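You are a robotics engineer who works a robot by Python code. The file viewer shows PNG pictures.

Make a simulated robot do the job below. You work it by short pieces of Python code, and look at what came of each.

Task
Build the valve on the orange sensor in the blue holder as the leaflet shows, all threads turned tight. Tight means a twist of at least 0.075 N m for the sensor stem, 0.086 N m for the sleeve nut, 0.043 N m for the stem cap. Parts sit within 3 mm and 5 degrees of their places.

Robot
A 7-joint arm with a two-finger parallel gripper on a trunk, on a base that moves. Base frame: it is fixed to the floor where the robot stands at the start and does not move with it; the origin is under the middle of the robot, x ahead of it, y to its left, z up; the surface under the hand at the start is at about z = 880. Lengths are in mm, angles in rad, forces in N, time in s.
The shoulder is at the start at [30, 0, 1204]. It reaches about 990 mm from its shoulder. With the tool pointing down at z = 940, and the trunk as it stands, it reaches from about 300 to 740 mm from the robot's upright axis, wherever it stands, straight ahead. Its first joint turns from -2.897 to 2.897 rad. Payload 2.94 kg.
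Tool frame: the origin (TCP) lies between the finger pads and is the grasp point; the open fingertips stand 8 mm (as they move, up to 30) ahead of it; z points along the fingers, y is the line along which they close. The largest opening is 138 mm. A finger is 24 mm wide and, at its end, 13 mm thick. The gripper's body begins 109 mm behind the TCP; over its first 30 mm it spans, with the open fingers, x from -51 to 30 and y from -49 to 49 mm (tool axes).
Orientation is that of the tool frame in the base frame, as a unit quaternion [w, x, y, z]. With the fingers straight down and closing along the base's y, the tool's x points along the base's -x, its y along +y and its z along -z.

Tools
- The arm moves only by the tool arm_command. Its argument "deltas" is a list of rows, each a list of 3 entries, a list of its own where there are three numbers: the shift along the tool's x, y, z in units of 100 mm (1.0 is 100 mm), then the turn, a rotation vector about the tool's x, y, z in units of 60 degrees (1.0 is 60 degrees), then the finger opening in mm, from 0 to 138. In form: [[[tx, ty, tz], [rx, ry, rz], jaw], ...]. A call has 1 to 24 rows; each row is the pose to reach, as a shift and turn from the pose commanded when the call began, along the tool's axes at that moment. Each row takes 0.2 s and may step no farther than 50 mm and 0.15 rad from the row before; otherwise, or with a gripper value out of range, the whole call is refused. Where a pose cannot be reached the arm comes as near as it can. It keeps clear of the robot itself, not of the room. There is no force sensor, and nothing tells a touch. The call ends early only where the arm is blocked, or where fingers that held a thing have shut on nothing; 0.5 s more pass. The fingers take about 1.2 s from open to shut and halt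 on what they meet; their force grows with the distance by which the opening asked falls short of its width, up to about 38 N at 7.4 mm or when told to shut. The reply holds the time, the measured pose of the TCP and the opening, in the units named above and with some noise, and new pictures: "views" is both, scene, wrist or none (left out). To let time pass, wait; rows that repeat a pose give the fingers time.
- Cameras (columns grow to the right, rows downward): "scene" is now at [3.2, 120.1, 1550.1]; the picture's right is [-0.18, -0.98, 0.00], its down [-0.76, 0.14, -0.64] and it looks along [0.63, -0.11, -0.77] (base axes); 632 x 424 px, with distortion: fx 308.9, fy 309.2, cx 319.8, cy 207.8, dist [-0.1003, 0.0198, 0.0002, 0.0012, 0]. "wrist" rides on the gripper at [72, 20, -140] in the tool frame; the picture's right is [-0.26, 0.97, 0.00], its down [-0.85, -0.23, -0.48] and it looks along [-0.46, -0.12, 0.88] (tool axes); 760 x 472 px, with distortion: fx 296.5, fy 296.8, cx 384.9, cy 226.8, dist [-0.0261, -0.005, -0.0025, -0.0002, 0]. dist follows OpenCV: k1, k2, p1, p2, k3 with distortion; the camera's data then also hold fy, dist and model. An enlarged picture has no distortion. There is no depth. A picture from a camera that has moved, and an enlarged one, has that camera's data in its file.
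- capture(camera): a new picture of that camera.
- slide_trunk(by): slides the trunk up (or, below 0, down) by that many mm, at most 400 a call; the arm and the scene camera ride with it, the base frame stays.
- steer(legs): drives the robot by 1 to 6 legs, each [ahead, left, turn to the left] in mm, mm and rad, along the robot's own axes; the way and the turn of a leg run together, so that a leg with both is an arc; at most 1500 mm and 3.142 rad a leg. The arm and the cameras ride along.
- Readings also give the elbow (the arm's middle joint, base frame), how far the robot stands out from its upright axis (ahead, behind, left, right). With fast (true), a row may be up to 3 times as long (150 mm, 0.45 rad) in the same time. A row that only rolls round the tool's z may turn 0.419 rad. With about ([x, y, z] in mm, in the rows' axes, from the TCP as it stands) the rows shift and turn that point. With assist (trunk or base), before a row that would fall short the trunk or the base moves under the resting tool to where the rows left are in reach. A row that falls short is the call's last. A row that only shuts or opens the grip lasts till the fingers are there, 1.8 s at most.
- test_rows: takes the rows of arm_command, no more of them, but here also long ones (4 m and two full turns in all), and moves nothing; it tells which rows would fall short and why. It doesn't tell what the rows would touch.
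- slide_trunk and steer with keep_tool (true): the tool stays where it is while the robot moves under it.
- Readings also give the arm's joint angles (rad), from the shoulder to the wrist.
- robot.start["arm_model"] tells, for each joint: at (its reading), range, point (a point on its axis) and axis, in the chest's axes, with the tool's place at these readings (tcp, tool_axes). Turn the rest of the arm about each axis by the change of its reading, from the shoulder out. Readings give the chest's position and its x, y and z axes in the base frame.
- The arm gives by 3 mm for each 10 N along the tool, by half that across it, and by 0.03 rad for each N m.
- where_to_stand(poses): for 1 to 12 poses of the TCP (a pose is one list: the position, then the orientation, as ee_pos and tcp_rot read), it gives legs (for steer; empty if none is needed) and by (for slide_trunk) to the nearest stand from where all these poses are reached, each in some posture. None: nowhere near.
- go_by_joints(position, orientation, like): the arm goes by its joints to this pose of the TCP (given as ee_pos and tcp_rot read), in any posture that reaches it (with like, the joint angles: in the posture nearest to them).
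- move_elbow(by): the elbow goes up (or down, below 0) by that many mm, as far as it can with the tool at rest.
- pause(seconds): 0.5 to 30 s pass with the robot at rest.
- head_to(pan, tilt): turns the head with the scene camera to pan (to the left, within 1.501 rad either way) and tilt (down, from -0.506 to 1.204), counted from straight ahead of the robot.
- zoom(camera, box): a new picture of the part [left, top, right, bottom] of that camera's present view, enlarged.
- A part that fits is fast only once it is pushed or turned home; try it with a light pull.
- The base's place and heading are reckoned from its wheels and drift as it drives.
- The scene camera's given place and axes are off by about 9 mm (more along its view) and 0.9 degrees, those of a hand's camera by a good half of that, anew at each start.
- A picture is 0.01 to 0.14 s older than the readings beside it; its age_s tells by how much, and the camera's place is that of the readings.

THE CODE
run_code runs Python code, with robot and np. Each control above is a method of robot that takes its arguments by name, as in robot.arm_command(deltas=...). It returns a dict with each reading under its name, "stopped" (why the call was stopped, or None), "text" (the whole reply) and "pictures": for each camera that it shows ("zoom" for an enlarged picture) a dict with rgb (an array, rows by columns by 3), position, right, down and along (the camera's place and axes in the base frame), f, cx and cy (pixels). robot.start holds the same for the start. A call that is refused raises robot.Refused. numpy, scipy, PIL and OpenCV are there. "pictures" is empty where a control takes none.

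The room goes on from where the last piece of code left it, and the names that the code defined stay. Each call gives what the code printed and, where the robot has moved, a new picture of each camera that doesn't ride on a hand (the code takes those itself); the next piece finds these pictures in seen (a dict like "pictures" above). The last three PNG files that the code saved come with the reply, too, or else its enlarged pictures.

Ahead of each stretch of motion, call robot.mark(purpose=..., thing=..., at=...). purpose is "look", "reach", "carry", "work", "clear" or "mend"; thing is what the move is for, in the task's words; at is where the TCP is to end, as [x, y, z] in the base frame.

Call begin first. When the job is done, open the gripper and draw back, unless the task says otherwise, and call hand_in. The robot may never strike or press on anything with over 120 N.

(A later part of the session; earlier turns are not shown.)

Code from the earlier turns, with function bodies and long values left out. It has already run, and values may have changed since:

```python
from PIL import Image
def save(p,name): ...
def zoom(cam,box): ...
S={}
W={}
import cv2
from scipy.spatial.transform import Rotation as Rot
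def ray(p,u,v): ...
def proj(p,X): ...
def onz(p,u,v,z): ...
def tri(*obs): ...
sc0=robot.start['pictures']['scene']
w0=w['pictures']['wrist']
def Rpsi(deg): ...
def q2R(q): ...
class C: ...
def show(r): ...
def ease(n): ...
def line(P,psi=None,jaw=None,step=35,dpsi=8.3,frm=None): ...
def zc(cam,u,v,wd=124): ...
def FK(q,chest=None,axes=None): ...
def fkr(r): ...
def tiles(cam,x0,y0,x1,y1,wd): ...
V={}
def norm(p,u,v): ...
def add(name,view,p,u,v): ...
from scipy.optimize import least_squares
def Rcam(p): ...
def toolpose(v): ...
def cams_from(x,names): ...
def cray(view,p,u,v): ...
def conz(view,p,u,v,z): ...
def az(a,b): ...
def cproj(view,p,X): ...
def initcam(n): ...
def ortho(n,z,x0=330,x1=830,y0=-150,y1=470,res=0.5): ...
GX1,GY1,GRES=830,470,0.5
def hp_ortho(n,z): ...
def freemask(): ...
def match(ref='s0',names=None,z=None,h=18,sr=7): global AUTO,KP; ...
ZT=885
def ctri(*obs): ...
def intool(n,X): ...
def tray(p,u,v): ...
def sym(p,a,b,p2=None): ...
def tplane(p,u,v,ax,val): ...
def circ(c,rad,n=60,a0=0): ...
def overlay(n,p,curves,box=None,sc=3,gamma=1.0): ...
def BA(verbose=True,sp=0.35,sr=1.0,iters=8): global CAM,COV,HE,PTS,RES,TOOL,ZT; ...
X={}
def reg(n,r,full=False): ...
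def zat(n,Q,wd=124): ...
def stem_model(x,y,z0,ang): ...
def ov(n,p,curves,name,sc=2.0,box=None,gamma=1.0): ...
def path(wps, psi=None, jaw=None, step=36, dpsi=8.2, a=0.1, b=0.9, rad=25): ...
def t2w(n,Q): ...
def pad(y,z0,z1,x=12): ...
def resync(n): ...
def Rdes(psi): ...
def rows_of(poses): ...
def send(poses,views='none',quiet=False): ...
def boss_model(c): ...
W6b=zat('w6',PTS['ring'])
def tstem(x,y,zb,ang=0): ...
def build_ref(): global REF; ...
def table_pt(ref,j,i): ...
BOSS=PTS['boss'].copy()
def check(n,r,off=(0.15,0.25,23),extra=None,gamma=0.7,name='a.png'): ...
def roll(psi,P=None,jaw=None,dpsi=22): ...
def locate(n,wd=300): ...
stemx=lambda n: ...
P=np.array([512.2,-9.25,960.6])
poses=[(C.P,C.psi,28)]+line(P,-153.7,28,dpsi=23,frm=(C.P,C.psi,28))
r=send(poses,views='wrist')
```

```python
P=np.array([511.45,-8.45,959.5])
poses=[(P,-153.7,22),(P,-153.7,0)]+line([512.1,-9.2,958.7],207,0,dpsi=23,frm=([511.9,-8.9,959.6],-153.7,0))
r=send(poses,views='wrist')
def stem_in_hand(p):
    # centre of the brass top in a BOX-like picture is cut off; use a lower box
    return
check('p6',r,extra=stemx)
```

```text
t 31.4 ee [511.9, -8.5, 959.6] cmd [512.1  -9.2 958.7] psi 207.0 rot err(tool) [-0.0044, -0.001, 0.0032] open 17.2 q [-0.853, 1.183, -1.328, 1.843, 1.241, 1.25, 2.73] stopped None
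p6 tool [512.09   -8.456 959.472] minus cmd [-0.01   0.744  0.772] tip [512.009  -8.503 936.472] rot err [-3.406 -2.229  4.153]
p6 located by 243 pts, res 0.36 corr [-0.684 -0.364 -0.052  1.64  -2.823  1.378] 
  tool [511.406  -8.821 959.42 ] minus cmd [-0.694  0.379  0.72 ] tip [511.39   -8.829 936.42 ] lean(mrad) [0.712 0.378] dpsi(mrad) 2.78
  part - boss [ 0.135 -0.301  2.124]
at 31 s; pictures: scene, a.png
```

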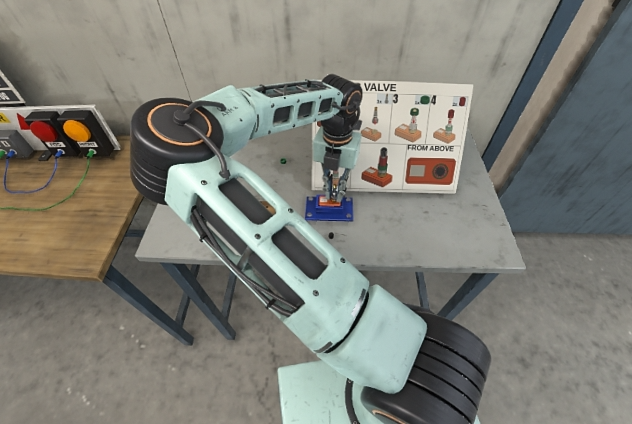

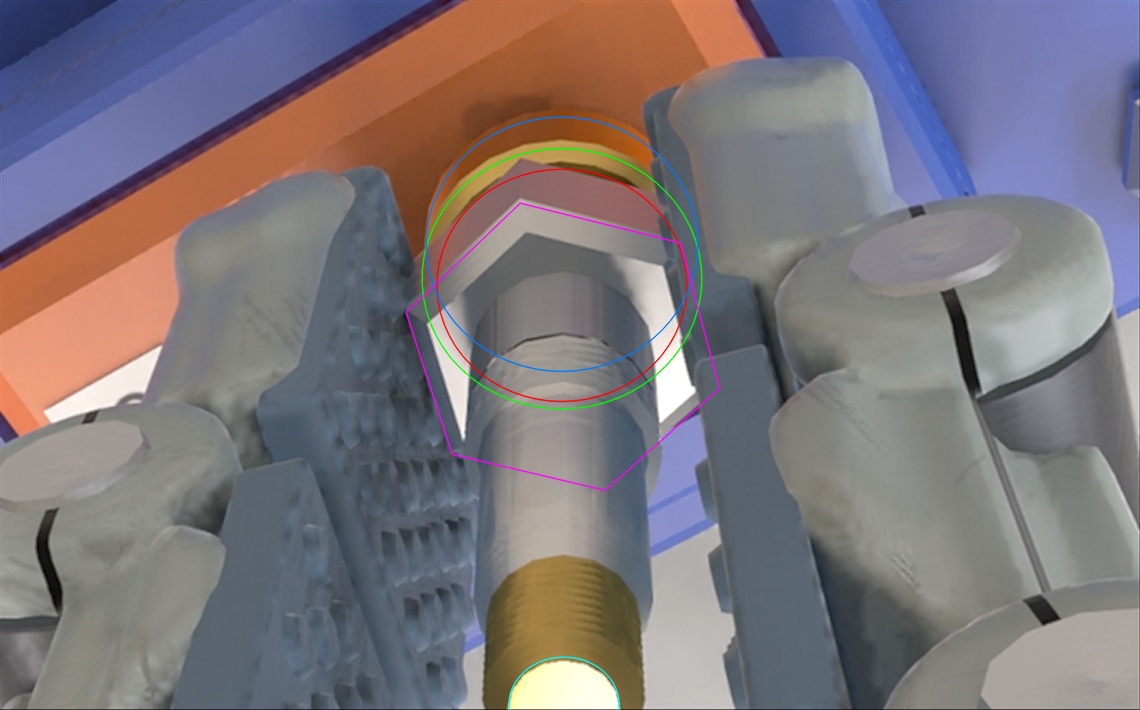

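```python
P=np.array([511.45,-8.45,958.4])
r=send([(C.P,C.psi,28)]+line(P,-152.9,28,dpsi=23,frm=(C.P,C.psi,28))+[(P,-152.9,0)])
if not r['stopped'] and 16<r['opening']<18:
    r=send(line([512.1,-9.2,957.7],207,0,dpsi=23,frm=([511.9,-8.9,958.6],C.psi,0)),views='wrist')
check('p7',r,extra=stemx)
```

```text
t 36.3 ee [511.9, -8.1, 959.1] cmd [511.45  -8.45 958.4 ] psi -152.9 rot err(tool) [-0.0034, 0.0029, -0.0024] open 17.2 q [-0.124, 0.613, -0.176, 1.854, 0.154, 0.688, -2.808] stopped None
t 40.2 ee [512.4, -7.9, 959.4] cmd [512.1  -9.2 957.7] psi 207.0 rot err(tool) [-0.0014, -0.0058, 0.0051] open 17.2 q [-0.848, 1.176, -1.316, 1.84, 1.232, 1.243, 2.737] stopped None
p7 tool [511.76   -8.036 958.386] minus cmd [-0.34   1.164  0.686] tip [511.584  -8.034 935.387] rot err [-3.42  -6.848  5.344]
p7 located by 240 pts, res 0.37 corr [-0.892  0.159 -0.046 -0.236 -5.228  5.398] 
  tool [510.869  -7.877 958.34 ] minus cmd [-1.231  1.323  0.64 ] tip [510.813  -7.881 935.341] lean(mrad) [2.426 0.181] dpsi(mrad) -0.05
  part - boss [-0.441  0.647  1.045]
at 40 s; pictures: scene, a.png
```

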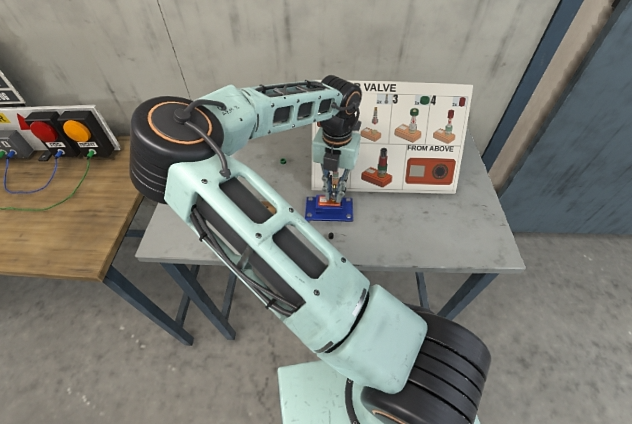

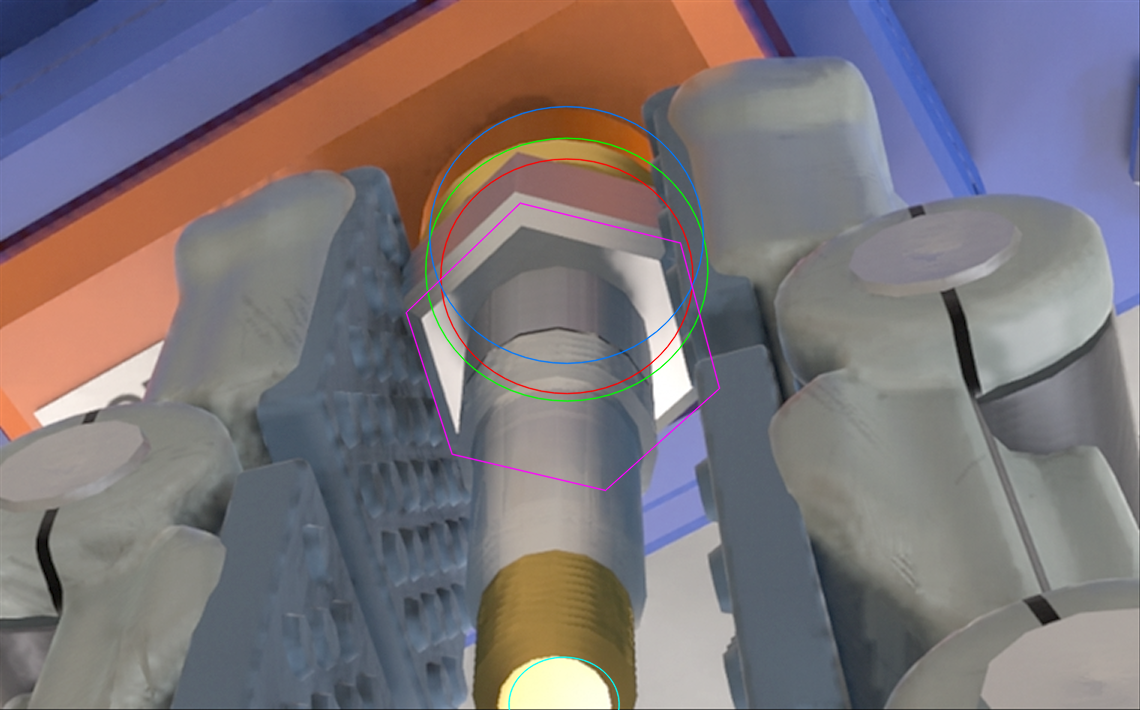

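```python
P=np.array([511.75,-8.7,957.4])
r=send([(C.P,C.psi,28)]+line(P,-153,28,dpsi=23,frm=(C.P,C.psi,28)),views='wrist')
BOX=[323,172,447,249]
check('p8',r,extra=lambda n:stem_model(*BOSS[:2],BOSS[2]+1.1,-207)[1::4])
```

```text
t 44.4 ee [511.2, -7.7, 958.3] cmd [511.75  -8.7  957.4 ] psi -153.0 rot err(tool) [-0.003, 0.0048, -0.0012] open 28.0 q [-0.112, 0.611, -0.157, 1.847, 0.134, 0.693, -2.794] stopped None
p8 tool [512.016  -7.187 958.341] minus cmd [0.266 1.513 0.941] tip [512.043  -7.296 935.342] rot err [-3.673  3.193 -2.47 ]
p8 located by 232 pts, res 0.35 corr [-0.072 -0.525  0.041  0.15  -0.562 -6.192] 
  tool [511.944  -7.712 958.383] minus cmd [0.194 0.988 0.983] tip [511.984  -7.818 935.383] lean(mrad) [-1.717  4.579] dpsi(mrad) 3.72
  part - boss [0.729 0.711 1.089]
at 44 s; pictures: scene, a.png
```

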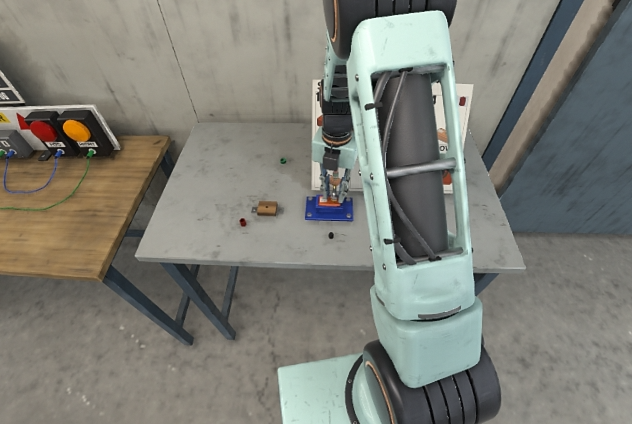

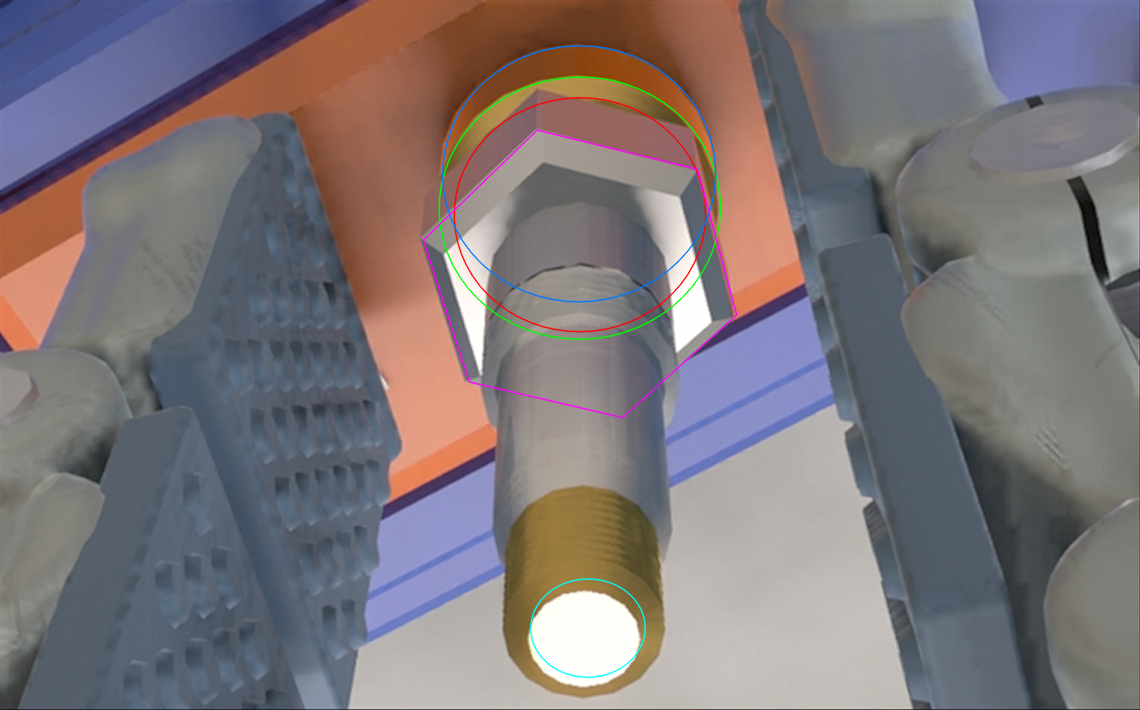

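```python
P=np.array([511.15,-9.6,957.4])
poses=[(P,-153,22),(P,-153,11.5)]+line([512.0,-9.5,957.0],127,11.5,dpsi=23,frm=([511.7,-9.6,957.7],-153,11.5))
r=send(poses,views='wrist')
check('p9',r,extra=stemx)
```

```text
t 48.2 ee [511.9, -9.6, 957.0] cmd [512.   -9.5 957. ] psi 127.0 rot err(tool) [0.0, 0.0, 0.0031] open 17.2 q [-0.787, 1.012, -1.154, 1.848, 1.08, 1.075, 1.405] stopped None
p9 tool [511.525  -9.748 956.809] minus cmd [-0.475 -0.248 -0.191] tip [511.555  -9.731 933.809] rot err [-0.594  1.351  2.339]
p9 located by 49 pts, res 0.36 corr [-0.135  0.054  0.679  1.626  2.034 14.026] 
  tool [511.39   -9.693 957.489] minus cmd [-0.61  -0.193  0.489] tip [511.373  -9.639 934.489] lean(mrad) [ 0.767 -2.35 ] dpsi(mrad) -11.69
  part - boss [ 0.389 -0.847  0.193]
at 48 s; pictures: scene, a.png
```

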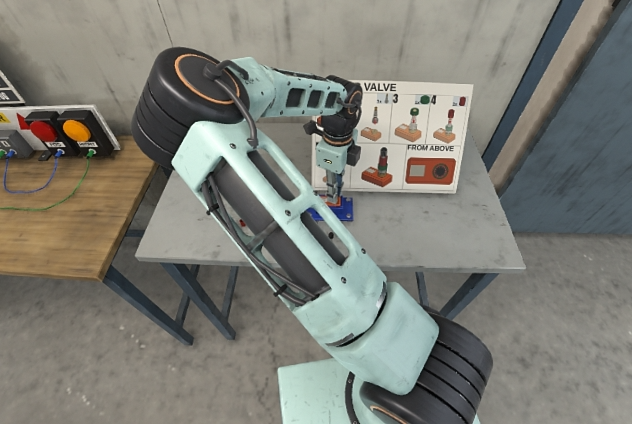

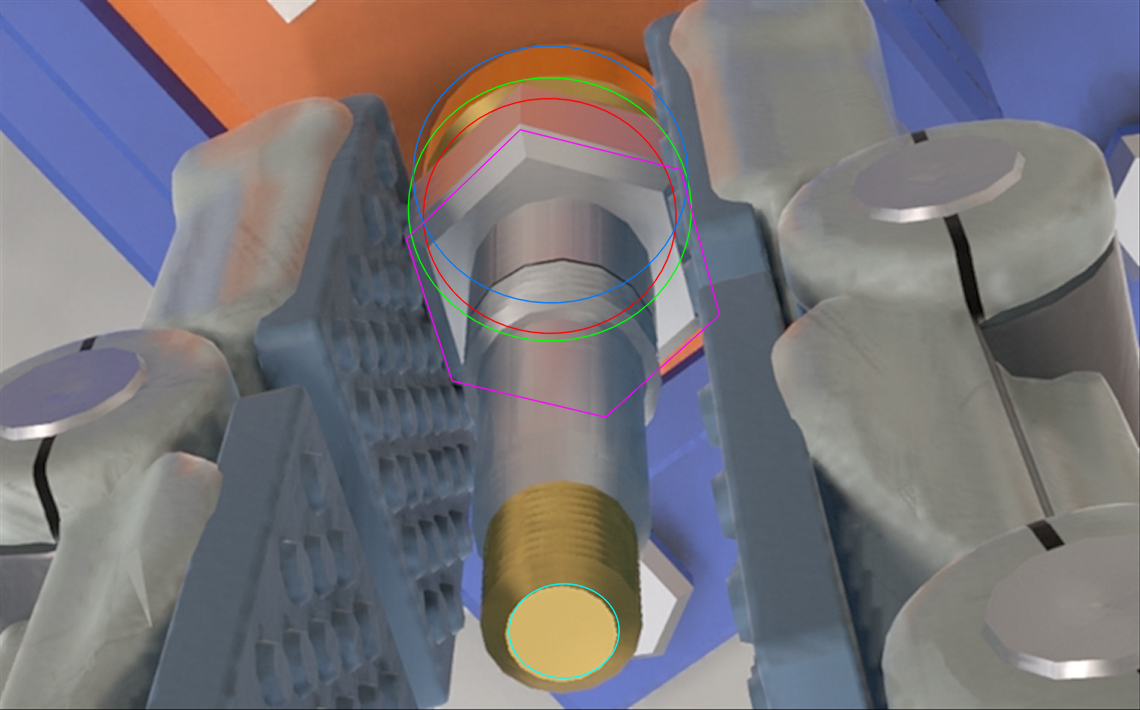

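```python
def quick(n,r,extra=None,name='a.png',gamma=0.7):
    reg(n,r);p=zoom('wrist',BOX);X[n]['z']=p;ov(n,p,extra(n) if extra else [],name,1.5,gamma=gamma)
r=send(line([512.0,-9.3,956.9],167,dpsi=20),views='wrist')
quick('p10',r,stemx)
```

```text
t 49.1 ee [511.7, -9.4, 957.0] cmd [512.   -9.3 956.9] psi 167.0 rot err(tool) [-0.002, -0.0002, -0.0015] open 17.2 q [-0.826, 1.096, -1.239, 1.85, 1.166, 1.154, 2.056] stopped None
p10 tool [511.795  -8.766 956.879] minus cmd [-0.205  0.534 -0.021] tip [511.796  -8.817 933.879] rot err [-2.168 -0.478 -2.642]
at 49 s; pictures: scene, a.png
```

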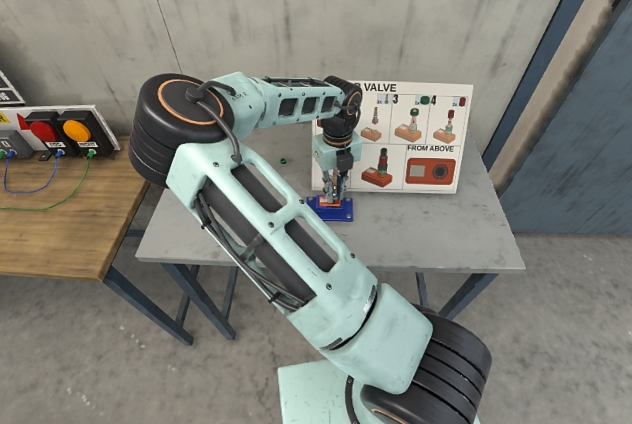

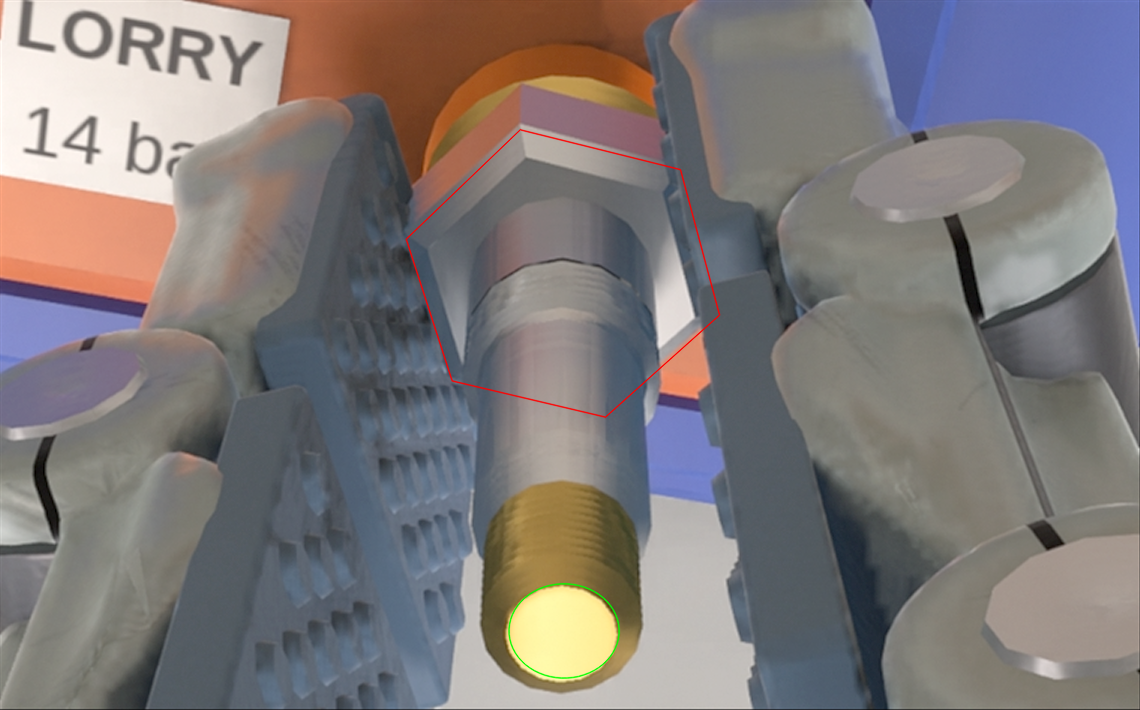

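```python
r=send(line([512.0,-9.3,956.8],207,dpsi=20),views='wrist')
check('p11',r,extra=stemx);print(r['text'])
```

```text
t 50.0 ee [511.6, -9.2, 956.9] cmd [512.   -9.3 956.8] psi 207.0 rot err(tool) [0.0015, -0.0024, -0.0012] open 17.2 q [-0.843, 1.161, -1.3, 1.845, 1.225, 1.225, 2.726] stopped None
p11 tool [511.516  -9.013 956.908] minus cmd [-0.484  0.287  0.108] tip [511.43   -8.948 933.908] rot err [ 0.805 -4.578 -2.229]
p11 located by 241 pts, res 0.34 corr [-0.577  0.364  0.552 -0.587 -1.807 12.231] 
  tool [510.938  -8.648 957.46 ] minus cmd [-1.062  0.652  0.66 ] tip [510.893  -8.598 934.46 ] lean(mrad) [ 1.94 -2.17] dpsi(mrad) -14.46
  part - boss [-0.356 -0.07   0.164]
time_s: 50.0
ee_pos: [511.6, -9.2, 956.9]
tcp_rot: [-0.001, 0.973, -0.233, -0.001]
opening: 17.2
joint angles: [-0.843, 1.161, -1.3, 1.845, 1.225, 1.225, 2.726]
elbow: [277.3, 228.1, 1340.0]
joints allow a turn about the tool's z of: [0.349, -6.283]
trunk travel left (down, up): [-423.0, 31.0]
robot x, y, heading: [-1.6, -3.0, 0.004]
stands out: [591.0, 283.0, 303.0, 283.0]
chest position: [0.1, -0.3, 1203.4]
chest axes: [[1.0, 0.0001, 0.0004], [-0.0001, 1.0, -0.0003], [-0.0004, 0.0003, 1.0]]
head pan, tilt: [-0.178, 0.883]
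at 50 s; pictures: scene, a.png
```

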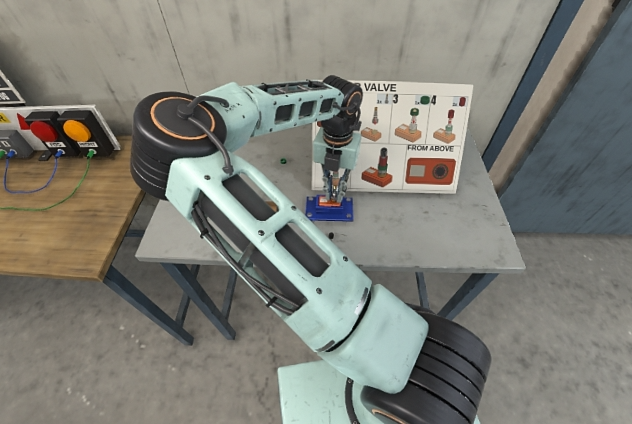

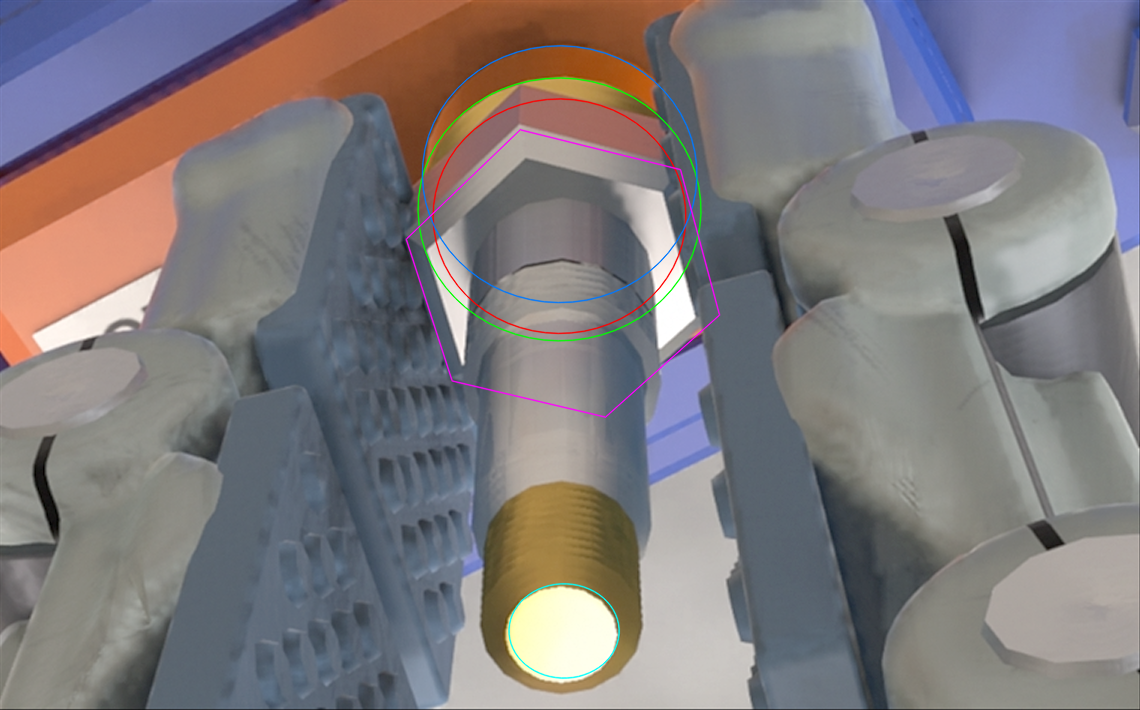

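```python
P=np.array([511.3,-9.2,956.5])
r=send([(C.P,C.psi,28)]+line(P,26,28,dpsi=23,frm=(C.P,C.psi,28)),views='wrist')
check('p12',r,extra=lambda n:stem_model(*BOSS[:2],BOSS[2]+0.1,-206.2)[1::4])
```

```text
t 52.7 ee [511.6, -9.2, 956.6] cmd [511.3  -9.2 956.5] psi 26.0 rot err(tool) [-0.0004, -0.0019, -0.006] open 28.1 q [-0.63, 0.812, -0.867, 1.85, 0.805, 0.873, -0.192] stopped None
p12 tool [511.582  -8.836 956.58 ] minus cmd [0.282 0.364 0.08 ] tip [511.633  -8.863 933.58 ] rot err [ 0.111 -2.529 -5.486]
p12 located by 151 pts, res 0.38 corr [-0.095 -0.785  1.197 -1.964  0.053 -0.395] 
  tool [511.487  -9.62  957.777] minus cmd [ 0.187 -0.42   1.277] tip [511.537  -9.693 934.777] lean(mrad) [-2.174  3.168] dpsi(mrad) -5.09
  part - boss [ 0.236 -0.584  0.48 ]
at 53 s; pictures: scene, a.png
```

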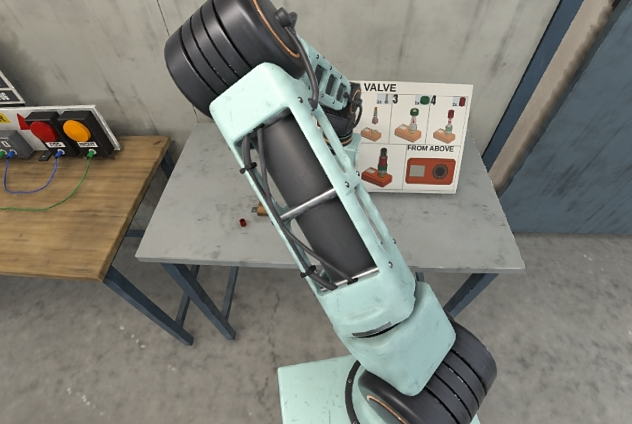

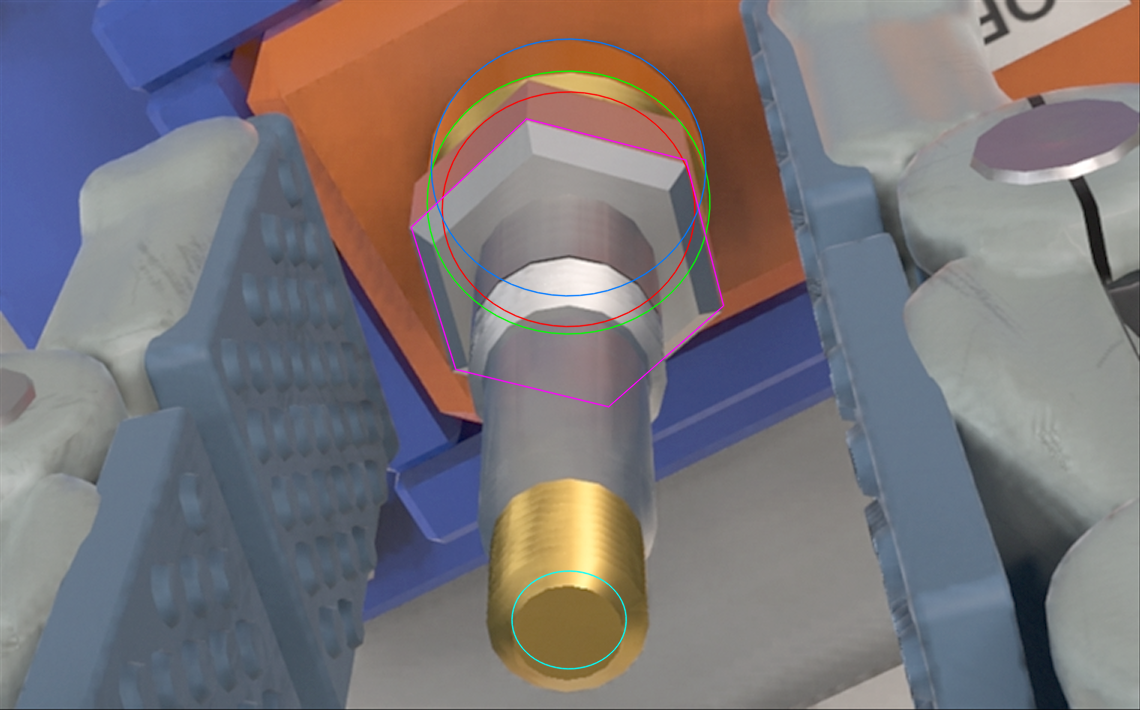

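```python
P=np.array([511.2,-8.55,956.3])
r=send([(P,26.3,22),(P,26.3,11.5)]+line([511.8,-8.8,956.8],61,11.5,dpsi=20,frm=(P,26.3,11.5)),views='wrist')
quick('p13',r,stemx)
```

```text
t 54.2 ee [512.1, -7.9, 957.5] cmd [511.8  -8.8 956.8] psi 61.0 rot err(tool) [-0.0007, 0.0027, -0.004] open 19.7 q [-0.696, 0.878, -0.977, 1.848, 0.909, 0.941, 0.349] stopped None
p13 tool [511.688  -8.239 957.028] minus cmd [-0.112  0.561  0.228] tip [511.683  -8.241 934.028] rot err [ 0.233  0.029 -5.661]
at 54 s; pictures: scene, a.png
```

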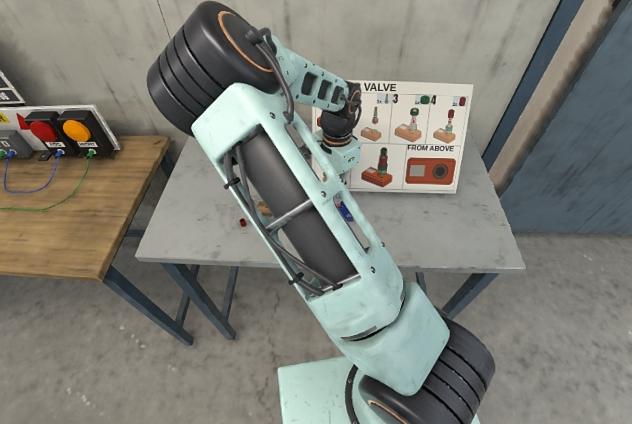

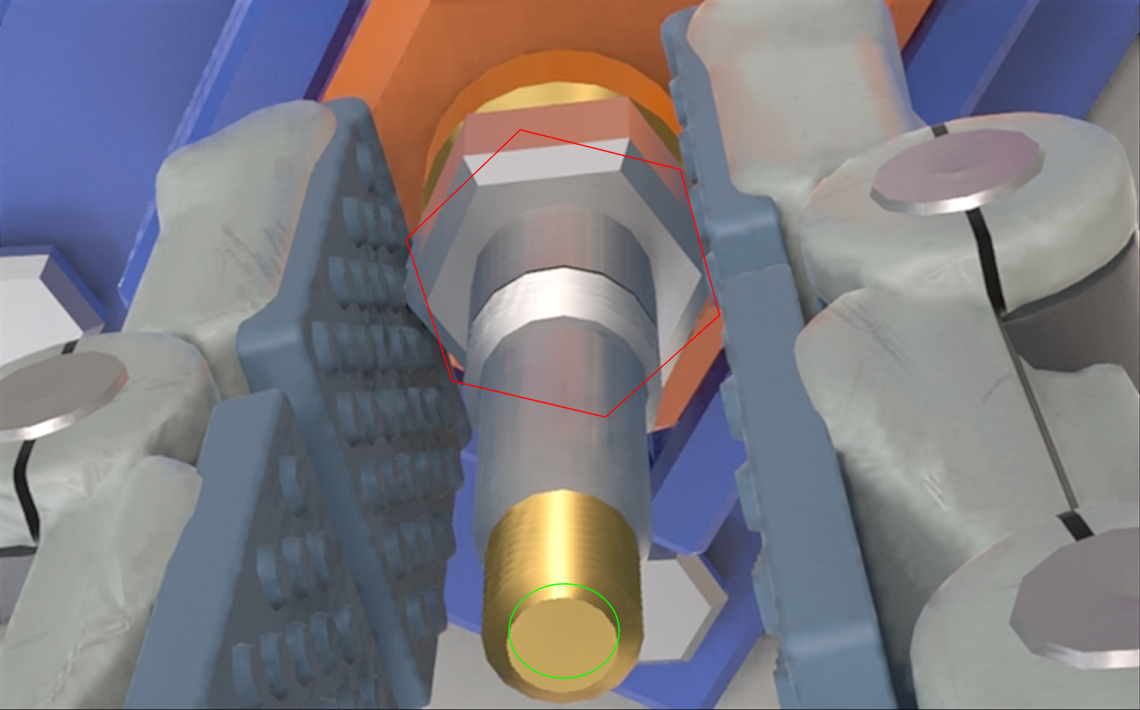

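```python
locate('p13')
p=X['p13']['z']
Q=[conz('p13',p,u/1.5,v/1.5,BOSS[2]+8.5) for u,v in [(463,154),(629,139)]];print('hex edge az',az(*Q)%60, 'before',(-206.2)%60)
print(PTS['ring'],PTS['nut'],PTS['cap'],ZT,C.tilt)
def ztab(x,y): return ZT-(C.tilt[0]*(x-510)+C.tilt[1]*(y-100))/1000
rc=PTS['ring'];zt=ztab(*rc[:2]);print(zt)
def ring_model(c,h=9,ro=9.75,ri=6): c=np.array(c);return [circ(c,ro),circ(c,ri),circ(c-[0,0,h],ro),circ(c-[0,0,h],ri)]
Image.fromarray(np.hstack([overlay(n,p,ring_model(rc),gamma=0.6) for n,p in (('w6',W6b),('w0',W['ring']),('s0',S['ring']))])).save('a.png')
for n,a,b in [('top left',(313,80),(549,399)),('bot left',(311.5,190),(497,206))]:
    print(n,ctri(('s0',sc0,*a),('w0',w0,*b)))
for ps in (45,75):
    print(robot.test_rows(deltas=rows_of([([512,-9,1025],61,32),([640,108,1020],ps,32),([726,109,960],ps,32),([726,109,909],ps,32)]))['text'])
```

```text
p13 located by 61 pts, res 0.48 corr [-0.334 -0.777  0.009 -1.667  1.999  9.536] 
  tool [511.354  -9.016 957.037] minus cmd [-0.446 -0.216  0.237] tip [511.304  -9.056 934.037] lean(mrad) [2.208 1.767] dpsi(mrad) -15.2
hex edge az 20.19341677041392 before 33.80000000000001
[726.122 109.279 895.042] [503.636 239.676 904.4  ] [423.753  15.297 901.119] 886.1765897213281 [-0.676  1.572]
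886.3081133051247
top left (array([ 733.86 ,    8.639, 1153.045]), [0.32, 0.03])
bot left (array([590.075,  40.481, 890.886]), [0.19, 0.02])
every row is in reach
every row is in reach
at 54 s; pictures: scene, a.png
```

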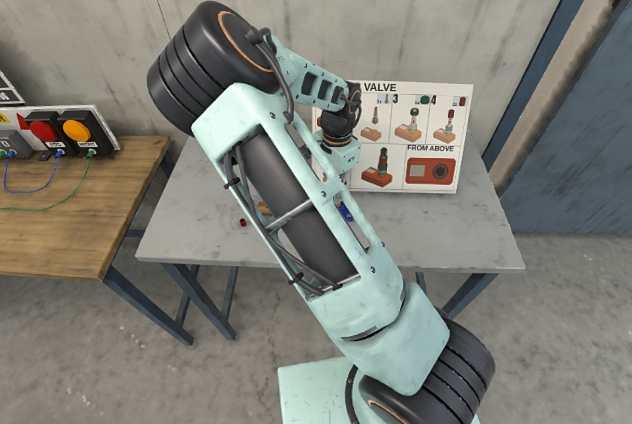

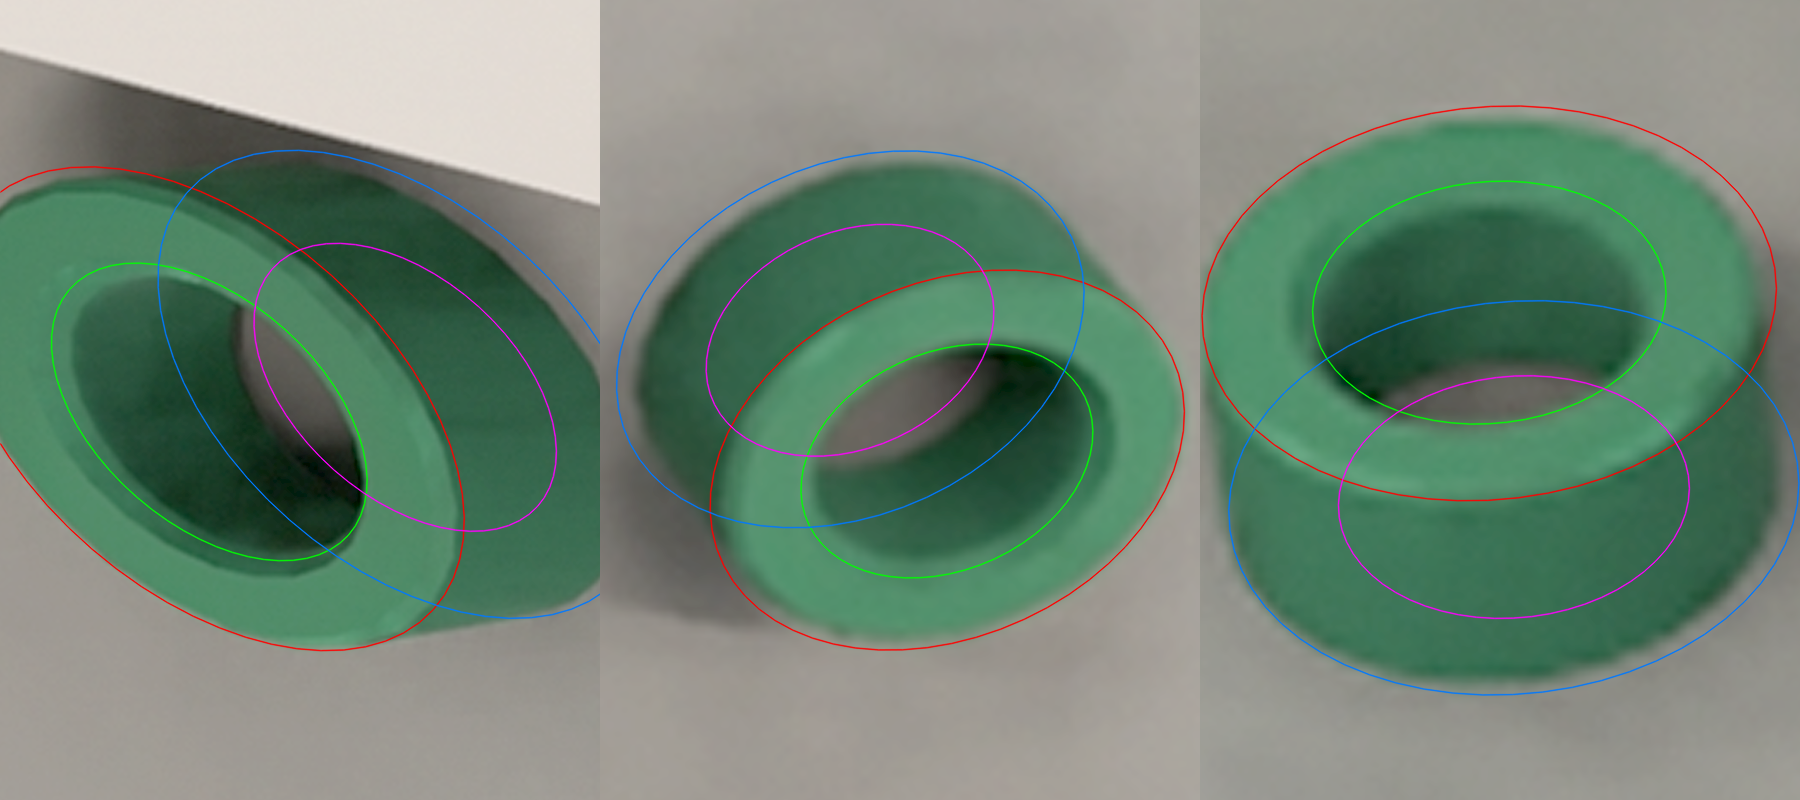

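```python
robot.mark(purpose='clear',thing='sensor stem',at=[512,-8,1018])
P=C.P.copy()
r=send([(P,61,32)]+[(P+[0,0,d],61,32) for d in (10,30,50,61)])
robot.mark(purpose='reach',thing='green ring',at=[726,109,910])
poses=path([[610,95,1018],[715,109,985],[726,109.3,945]],psi=0,a=0.05,b=0.85,rad=45,step=40)
for p in poses: print(p[0],round(p[1],1))
r=send(poses,views='wrist')
reg('r1',r);save(X['r1']['raw'],'a.png');locate('r1')
R1=zat('r1',rc);ov('r1',R1,ring_model(rc,9,9.5,5.8),'b.png',gamma=0.7);print(r['text'])
```

```text
t 55.9 ee [512.7, -10.1, 1018.6] cmd [ 511.8   -8.8 1017.8] psi 61.0 rot err(tool) [-0.001, -0.0017, 0.0014] open 31.8 q [-0.761, 0.799, -1.093, 1.82, 0.82, 1.056, 0.412] stopped None
[ 518.365   -1.86  1017.813] 61.0
[ 531.496   12.019 1017.84 ] 57.2
[ 551.192   32.838 1017.88 ] 49.6
[ 570.888   53.658 1017.92 ] 41.9
[ 591.276   73.756 1017.465] 34.3
[ 615.046   89.291 1014.229] 26.7
[ 641.325   98.597 1007.957] 19.1
[668.414 102.789 999.641] 11.4
[694.971 106.274 989.541] 3.8
[717.195 108.905 972.16 ] 0.0
[723.467 109.231 954.211] 0.0
[726.  109.3 945. ] 0.0
t 58.7 ee [724.0, 109.5, 943.8] cmd [726.  109.3 945. ] psi 0.0 rot err(tool) [0.002, -0.002, -0.002] open 31.8 q [-0.33, 1.353, -0.721, 0.532, 0.712, 1.381, -0.019] stopped None
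r1 tool [724.624 110.275 944.143] minus cmd [-1.376  0.975 -0.857] tip [724.693 110.226 921.143] rot err [ 2.157 -2.966 -2.288]
r1 located by 79 pts, res 0.48 corr [ 1.001 -1.115  0.038 -0.744  1.182  0.76 ] 
  tool [725.626 109.161 944.18 ] minus cmd [-0.374 -0.139 -0.82 ] tip [725.667 109.094 921.18 ] lean(mrad) [-1.788  2.895] dpsi(mrad) -3.05
time_s: 58.7
ee_pos: [724.0, 109.5, 943.8]
tcp_rot: [0.001, -0.001, 1.0, -0.001]
opening: 31.8
joint angles: [-0.33, 1.353, -0.721, 0.532, 0.712, 1.381, -0.019]
elbow: [375.2, 93.6, 1254.7]
joints allow a turn about the tool's z of: [2.967, -3.142]
trunk travel left (down, up): [-423.0, 31.0]
robot x, y, heading: [-1.6, -3.0, 0.004]
stands out: [775.0, 283.0, 283.0, 283.0]
chest position: [0.1, 0.1, 1202.9]
chest axes: [[1.0, 0.0, 0.0001], [0.0, 1.0, -0.0001], [-0.0001, 0.0001, 1.0]]
head pan, tilt: [-0.178, 0.883]
at 59 s; pictures: scene, a.png, b.png
```

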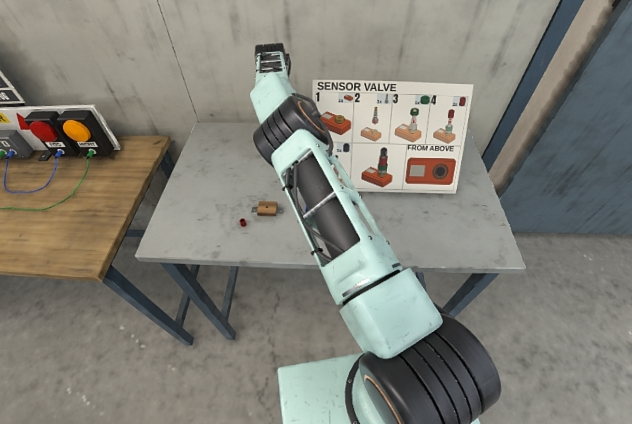

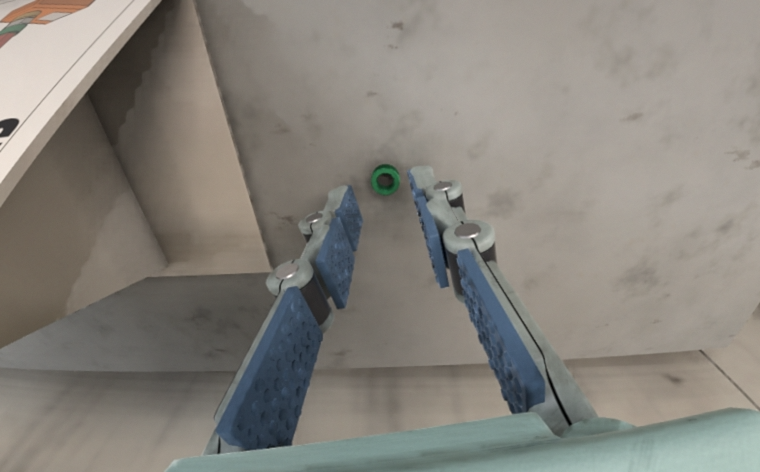

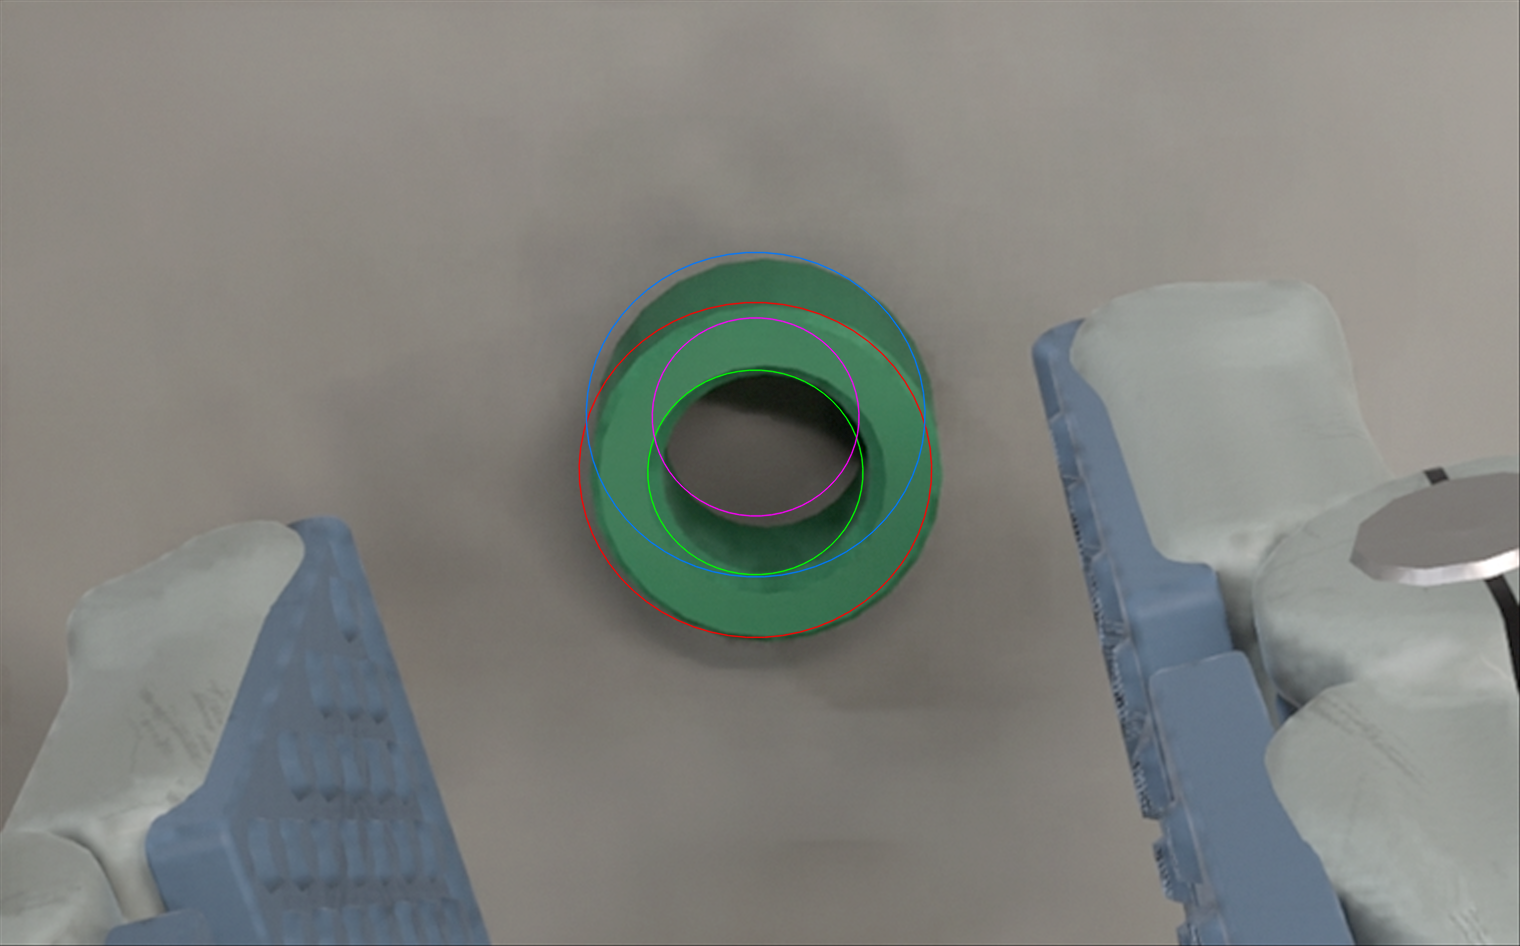

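```python
rc=conz('r1',R1,766.5/2,478.5/2,895.3);print(rc)
A=C.P[:2]+(rc[:2]-np.array([725.67,109.09]))
r=send([([*A,936],0,32),([*A,922],0,27),([*A,914],0,27),([*A,910.8],0,27)],views='wrist')
reg('r2',r);P,R=locate('r2');print('ring in tool',intool('r2',rc))
R2=zoom('wrist',[323,152,447,229]);ov('r2',R2,ring_model(rc,9,9.5,6.3),'b.png',1.5,gamma=0.7)
```

```text
[726.475 109.833 895.3  ]
t 59.7 ee [726.1, 110.3, 910.9] cmd [726.805 110.043 910.8  ] psi 0.0 rot err(tool) [0.002, -0.002, 0.0] open 27.3 q [-0.319, 1.405, -0.703, 0.511, 0.714, 1.342, -0.012] stopped None
r2 tool [726.082 110.6   911.139] minus cmd [-0.724  0.557  0.339] tip [726.146 110.612 888.14 ] rot err [-0.509 -2.786 -0.989]
r2 located by 62 pts, res 0.6 corr [ 0.763 -1.136  0.618 -1.613 -0.232  1.747] 
  tool [726.844 109.464 911.758] minus cmd [ 0.039 -0.579  0.958] tip [726.914 109.439 888.758] lean(mrad) [-3.018  1.098] dpsi(mrad) -2.74
ring in tool [ 0.417  0.388 16.456]
at 60 s; pictures: scene, b.png
```

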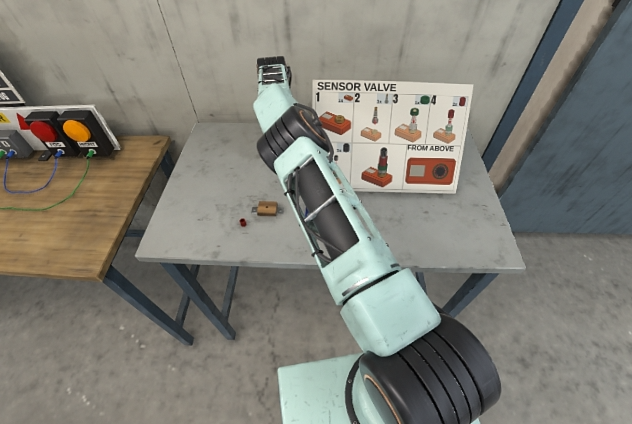

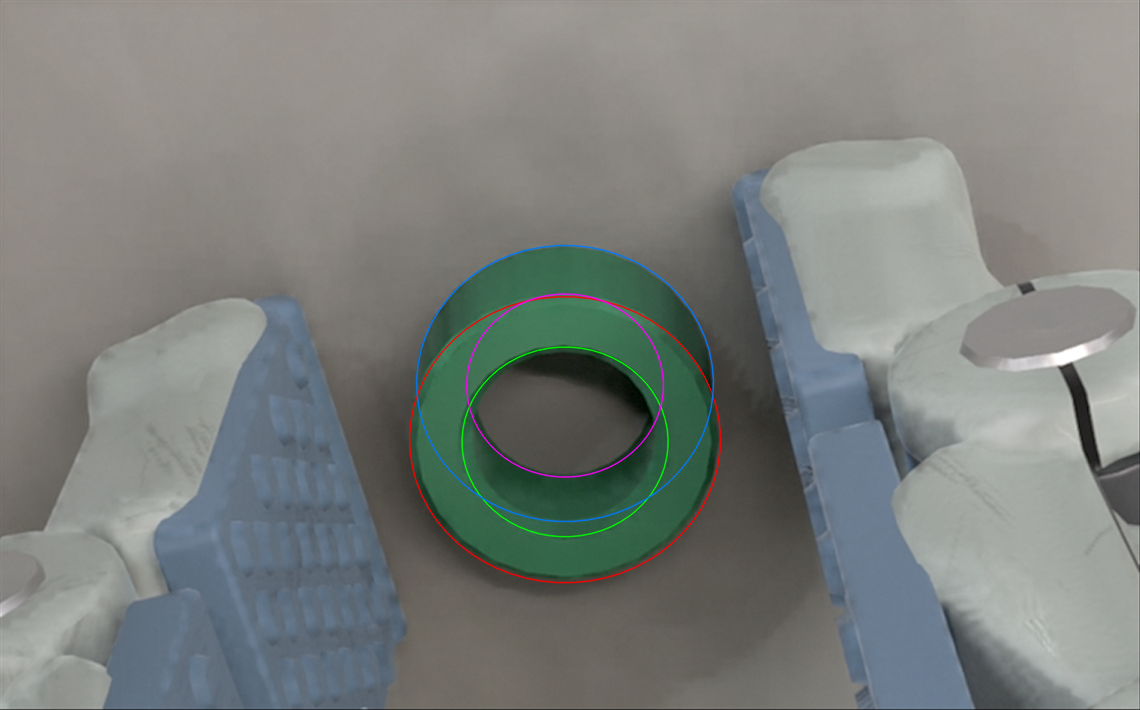

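```python
P=C.P+[-0.35,0.2,-2.0]
r=send([(P,0,23),(P,0,0)],views='wrist')
reg('r3',r);locate('r3');R3=zoom('wrist',[323,152,447,229]);print('ring in tool',intool('r3',rc));RZ=intool('r3',rc)[2]
assert 17<r['opening']<20.5
robot.mark(purpose='carry',thing='green ring',at=[511.3,-8.8,968])
poses=path([[726,110,975],[600,95,1022],[512.3,-9.2,1019]],psi=-130,a=0.18,b=0.97,rad=45,step=40)
for p in poses: print(p[0],round(p[1],1))
r=send(poses,views='wrist')
reg('r4',r);save(X['r4']['raw'],'a.png');P,R=locate('r4')
R4=zoom('wrist',[323,152,447,229])
def tring(x,y,z): return [circ([x,y,z],9.5),circ([x,y,z],6.3),circ([x,y,z+9],9.5)]
STOP=BOSS+[0,0,51]
ov('r4',R4,[t2w('r4',c) for c in tring(0,0.2,RZ)]+[circ(STOP,2.7),circ(STOP-[0,0,1],3.85),circ(BOSS+[0,0,8.5],9.81,6,20.2)],'b.png',2,gamma=0.7)
ov('r3',R3,[t2w('r3',c) for c in tring(0,0.2,RZ)],'c.png',2,[200,100,560,440],gamma=0.7)
```

```text
t 60.4 ee [726.0, 111.4, 909.8] cmd [726.455 110.243 908.8  ] psi 0.0 rot err(tool) [0.0, -0.002, 0.0] open 18.9 q [-0.319, 1.41, -0.703, 0.504, 0.714, 1.342, -0.009] stopped None
r3 tool [726.103 111.381 909.632] minus cmd [-0.352  1.138  0.832] tip [726.168 111.388 886.632] rot err [-0.295 -2.803 -1.295]
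r3 located by 63 pts, res 0.64 corr [ 1.04  -1.317 -0.605 -1.272 -0.255  1.216] 
  tool [727.143 110.064 909.027] minus cmd [ 0.687 -0.179  0.227] tip [727.213 110.042 886.027] lean(mrad) [-3.058  0.972] dpsi(mrad) -2.51
ring in tool [ 0.71  -0.216 13.725]
[726.42  110.224 913.94 ] 0.0
[726.349 110.187 924.219] 0.0
[726.243 110.13  939.637] 0.0
[724.268 109.853 954.857] 0.0
[717.314 108.994 968.492] -1.7
[706.23  107.656 979.047] -9.6
[693.04  106.078 986.815] -17.4
[678.851 104.387 992.587] -25.2
[664.493 102.678 997.943] -33.1
[ 650.135  100.968 1003.299] -40.9
[ 635.777   99.05  1008.575] -48.7
[ 621.514   95.529 1013.201] -56.6
[ 607.649   89.916 1016.863] -64.4
[ 594.56    82.211 1019.405] -72.2
[ 582.577   72.631 1020.769] -80.1
[ 571.888   61.539 1021.016] -87.9
[ 561.932   49.77  1020.698] -95.8
[ 552.006   37.976 1020.358] -103.6
[ 542.079   26.182 1020.019] -111.4
[ 532.153   14.388 1019.679] -119.3
[ 522.226    2.594 1019.34 ] -127.1
[ 515.609   -5.269 1019.113] -130.0
[ 512.3   -9.2 1019. ] -130.0
t 65.5 ee [512.5, -8.9, 1019.8] cmd [ 512.3   -9.2 1019. ] psi -130.0 rot err(tool) [-0.0008, -0.0018, -0.0009] open 18.9 q [-0.302, 0.527, -0.412, 1.817, 0.272, 0.855, -2.512] stopped None
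r4 tool [ 511.95    -9.379 1020.338] minus cmd [-0.35  -0.179  1.338] tip [511.892  -9.348 997.338] rot err [-1.043 -2.634 -1.281]
r4 located by 244 pts, res 0.27 corr [-0.582 -0.16   0.571  0.8   -2.969 -0.368] 
  tool [ 511.367   -9.539 1020.909] minus cmd [-0.933 -0.339  1.909] tip [511.378  -9.489 997.909] lean(mrad) [-0.477 -2.146] dpsi(mrad) -0.92
at 65 s; pictures: scene, a.png, b.png, c.png
```

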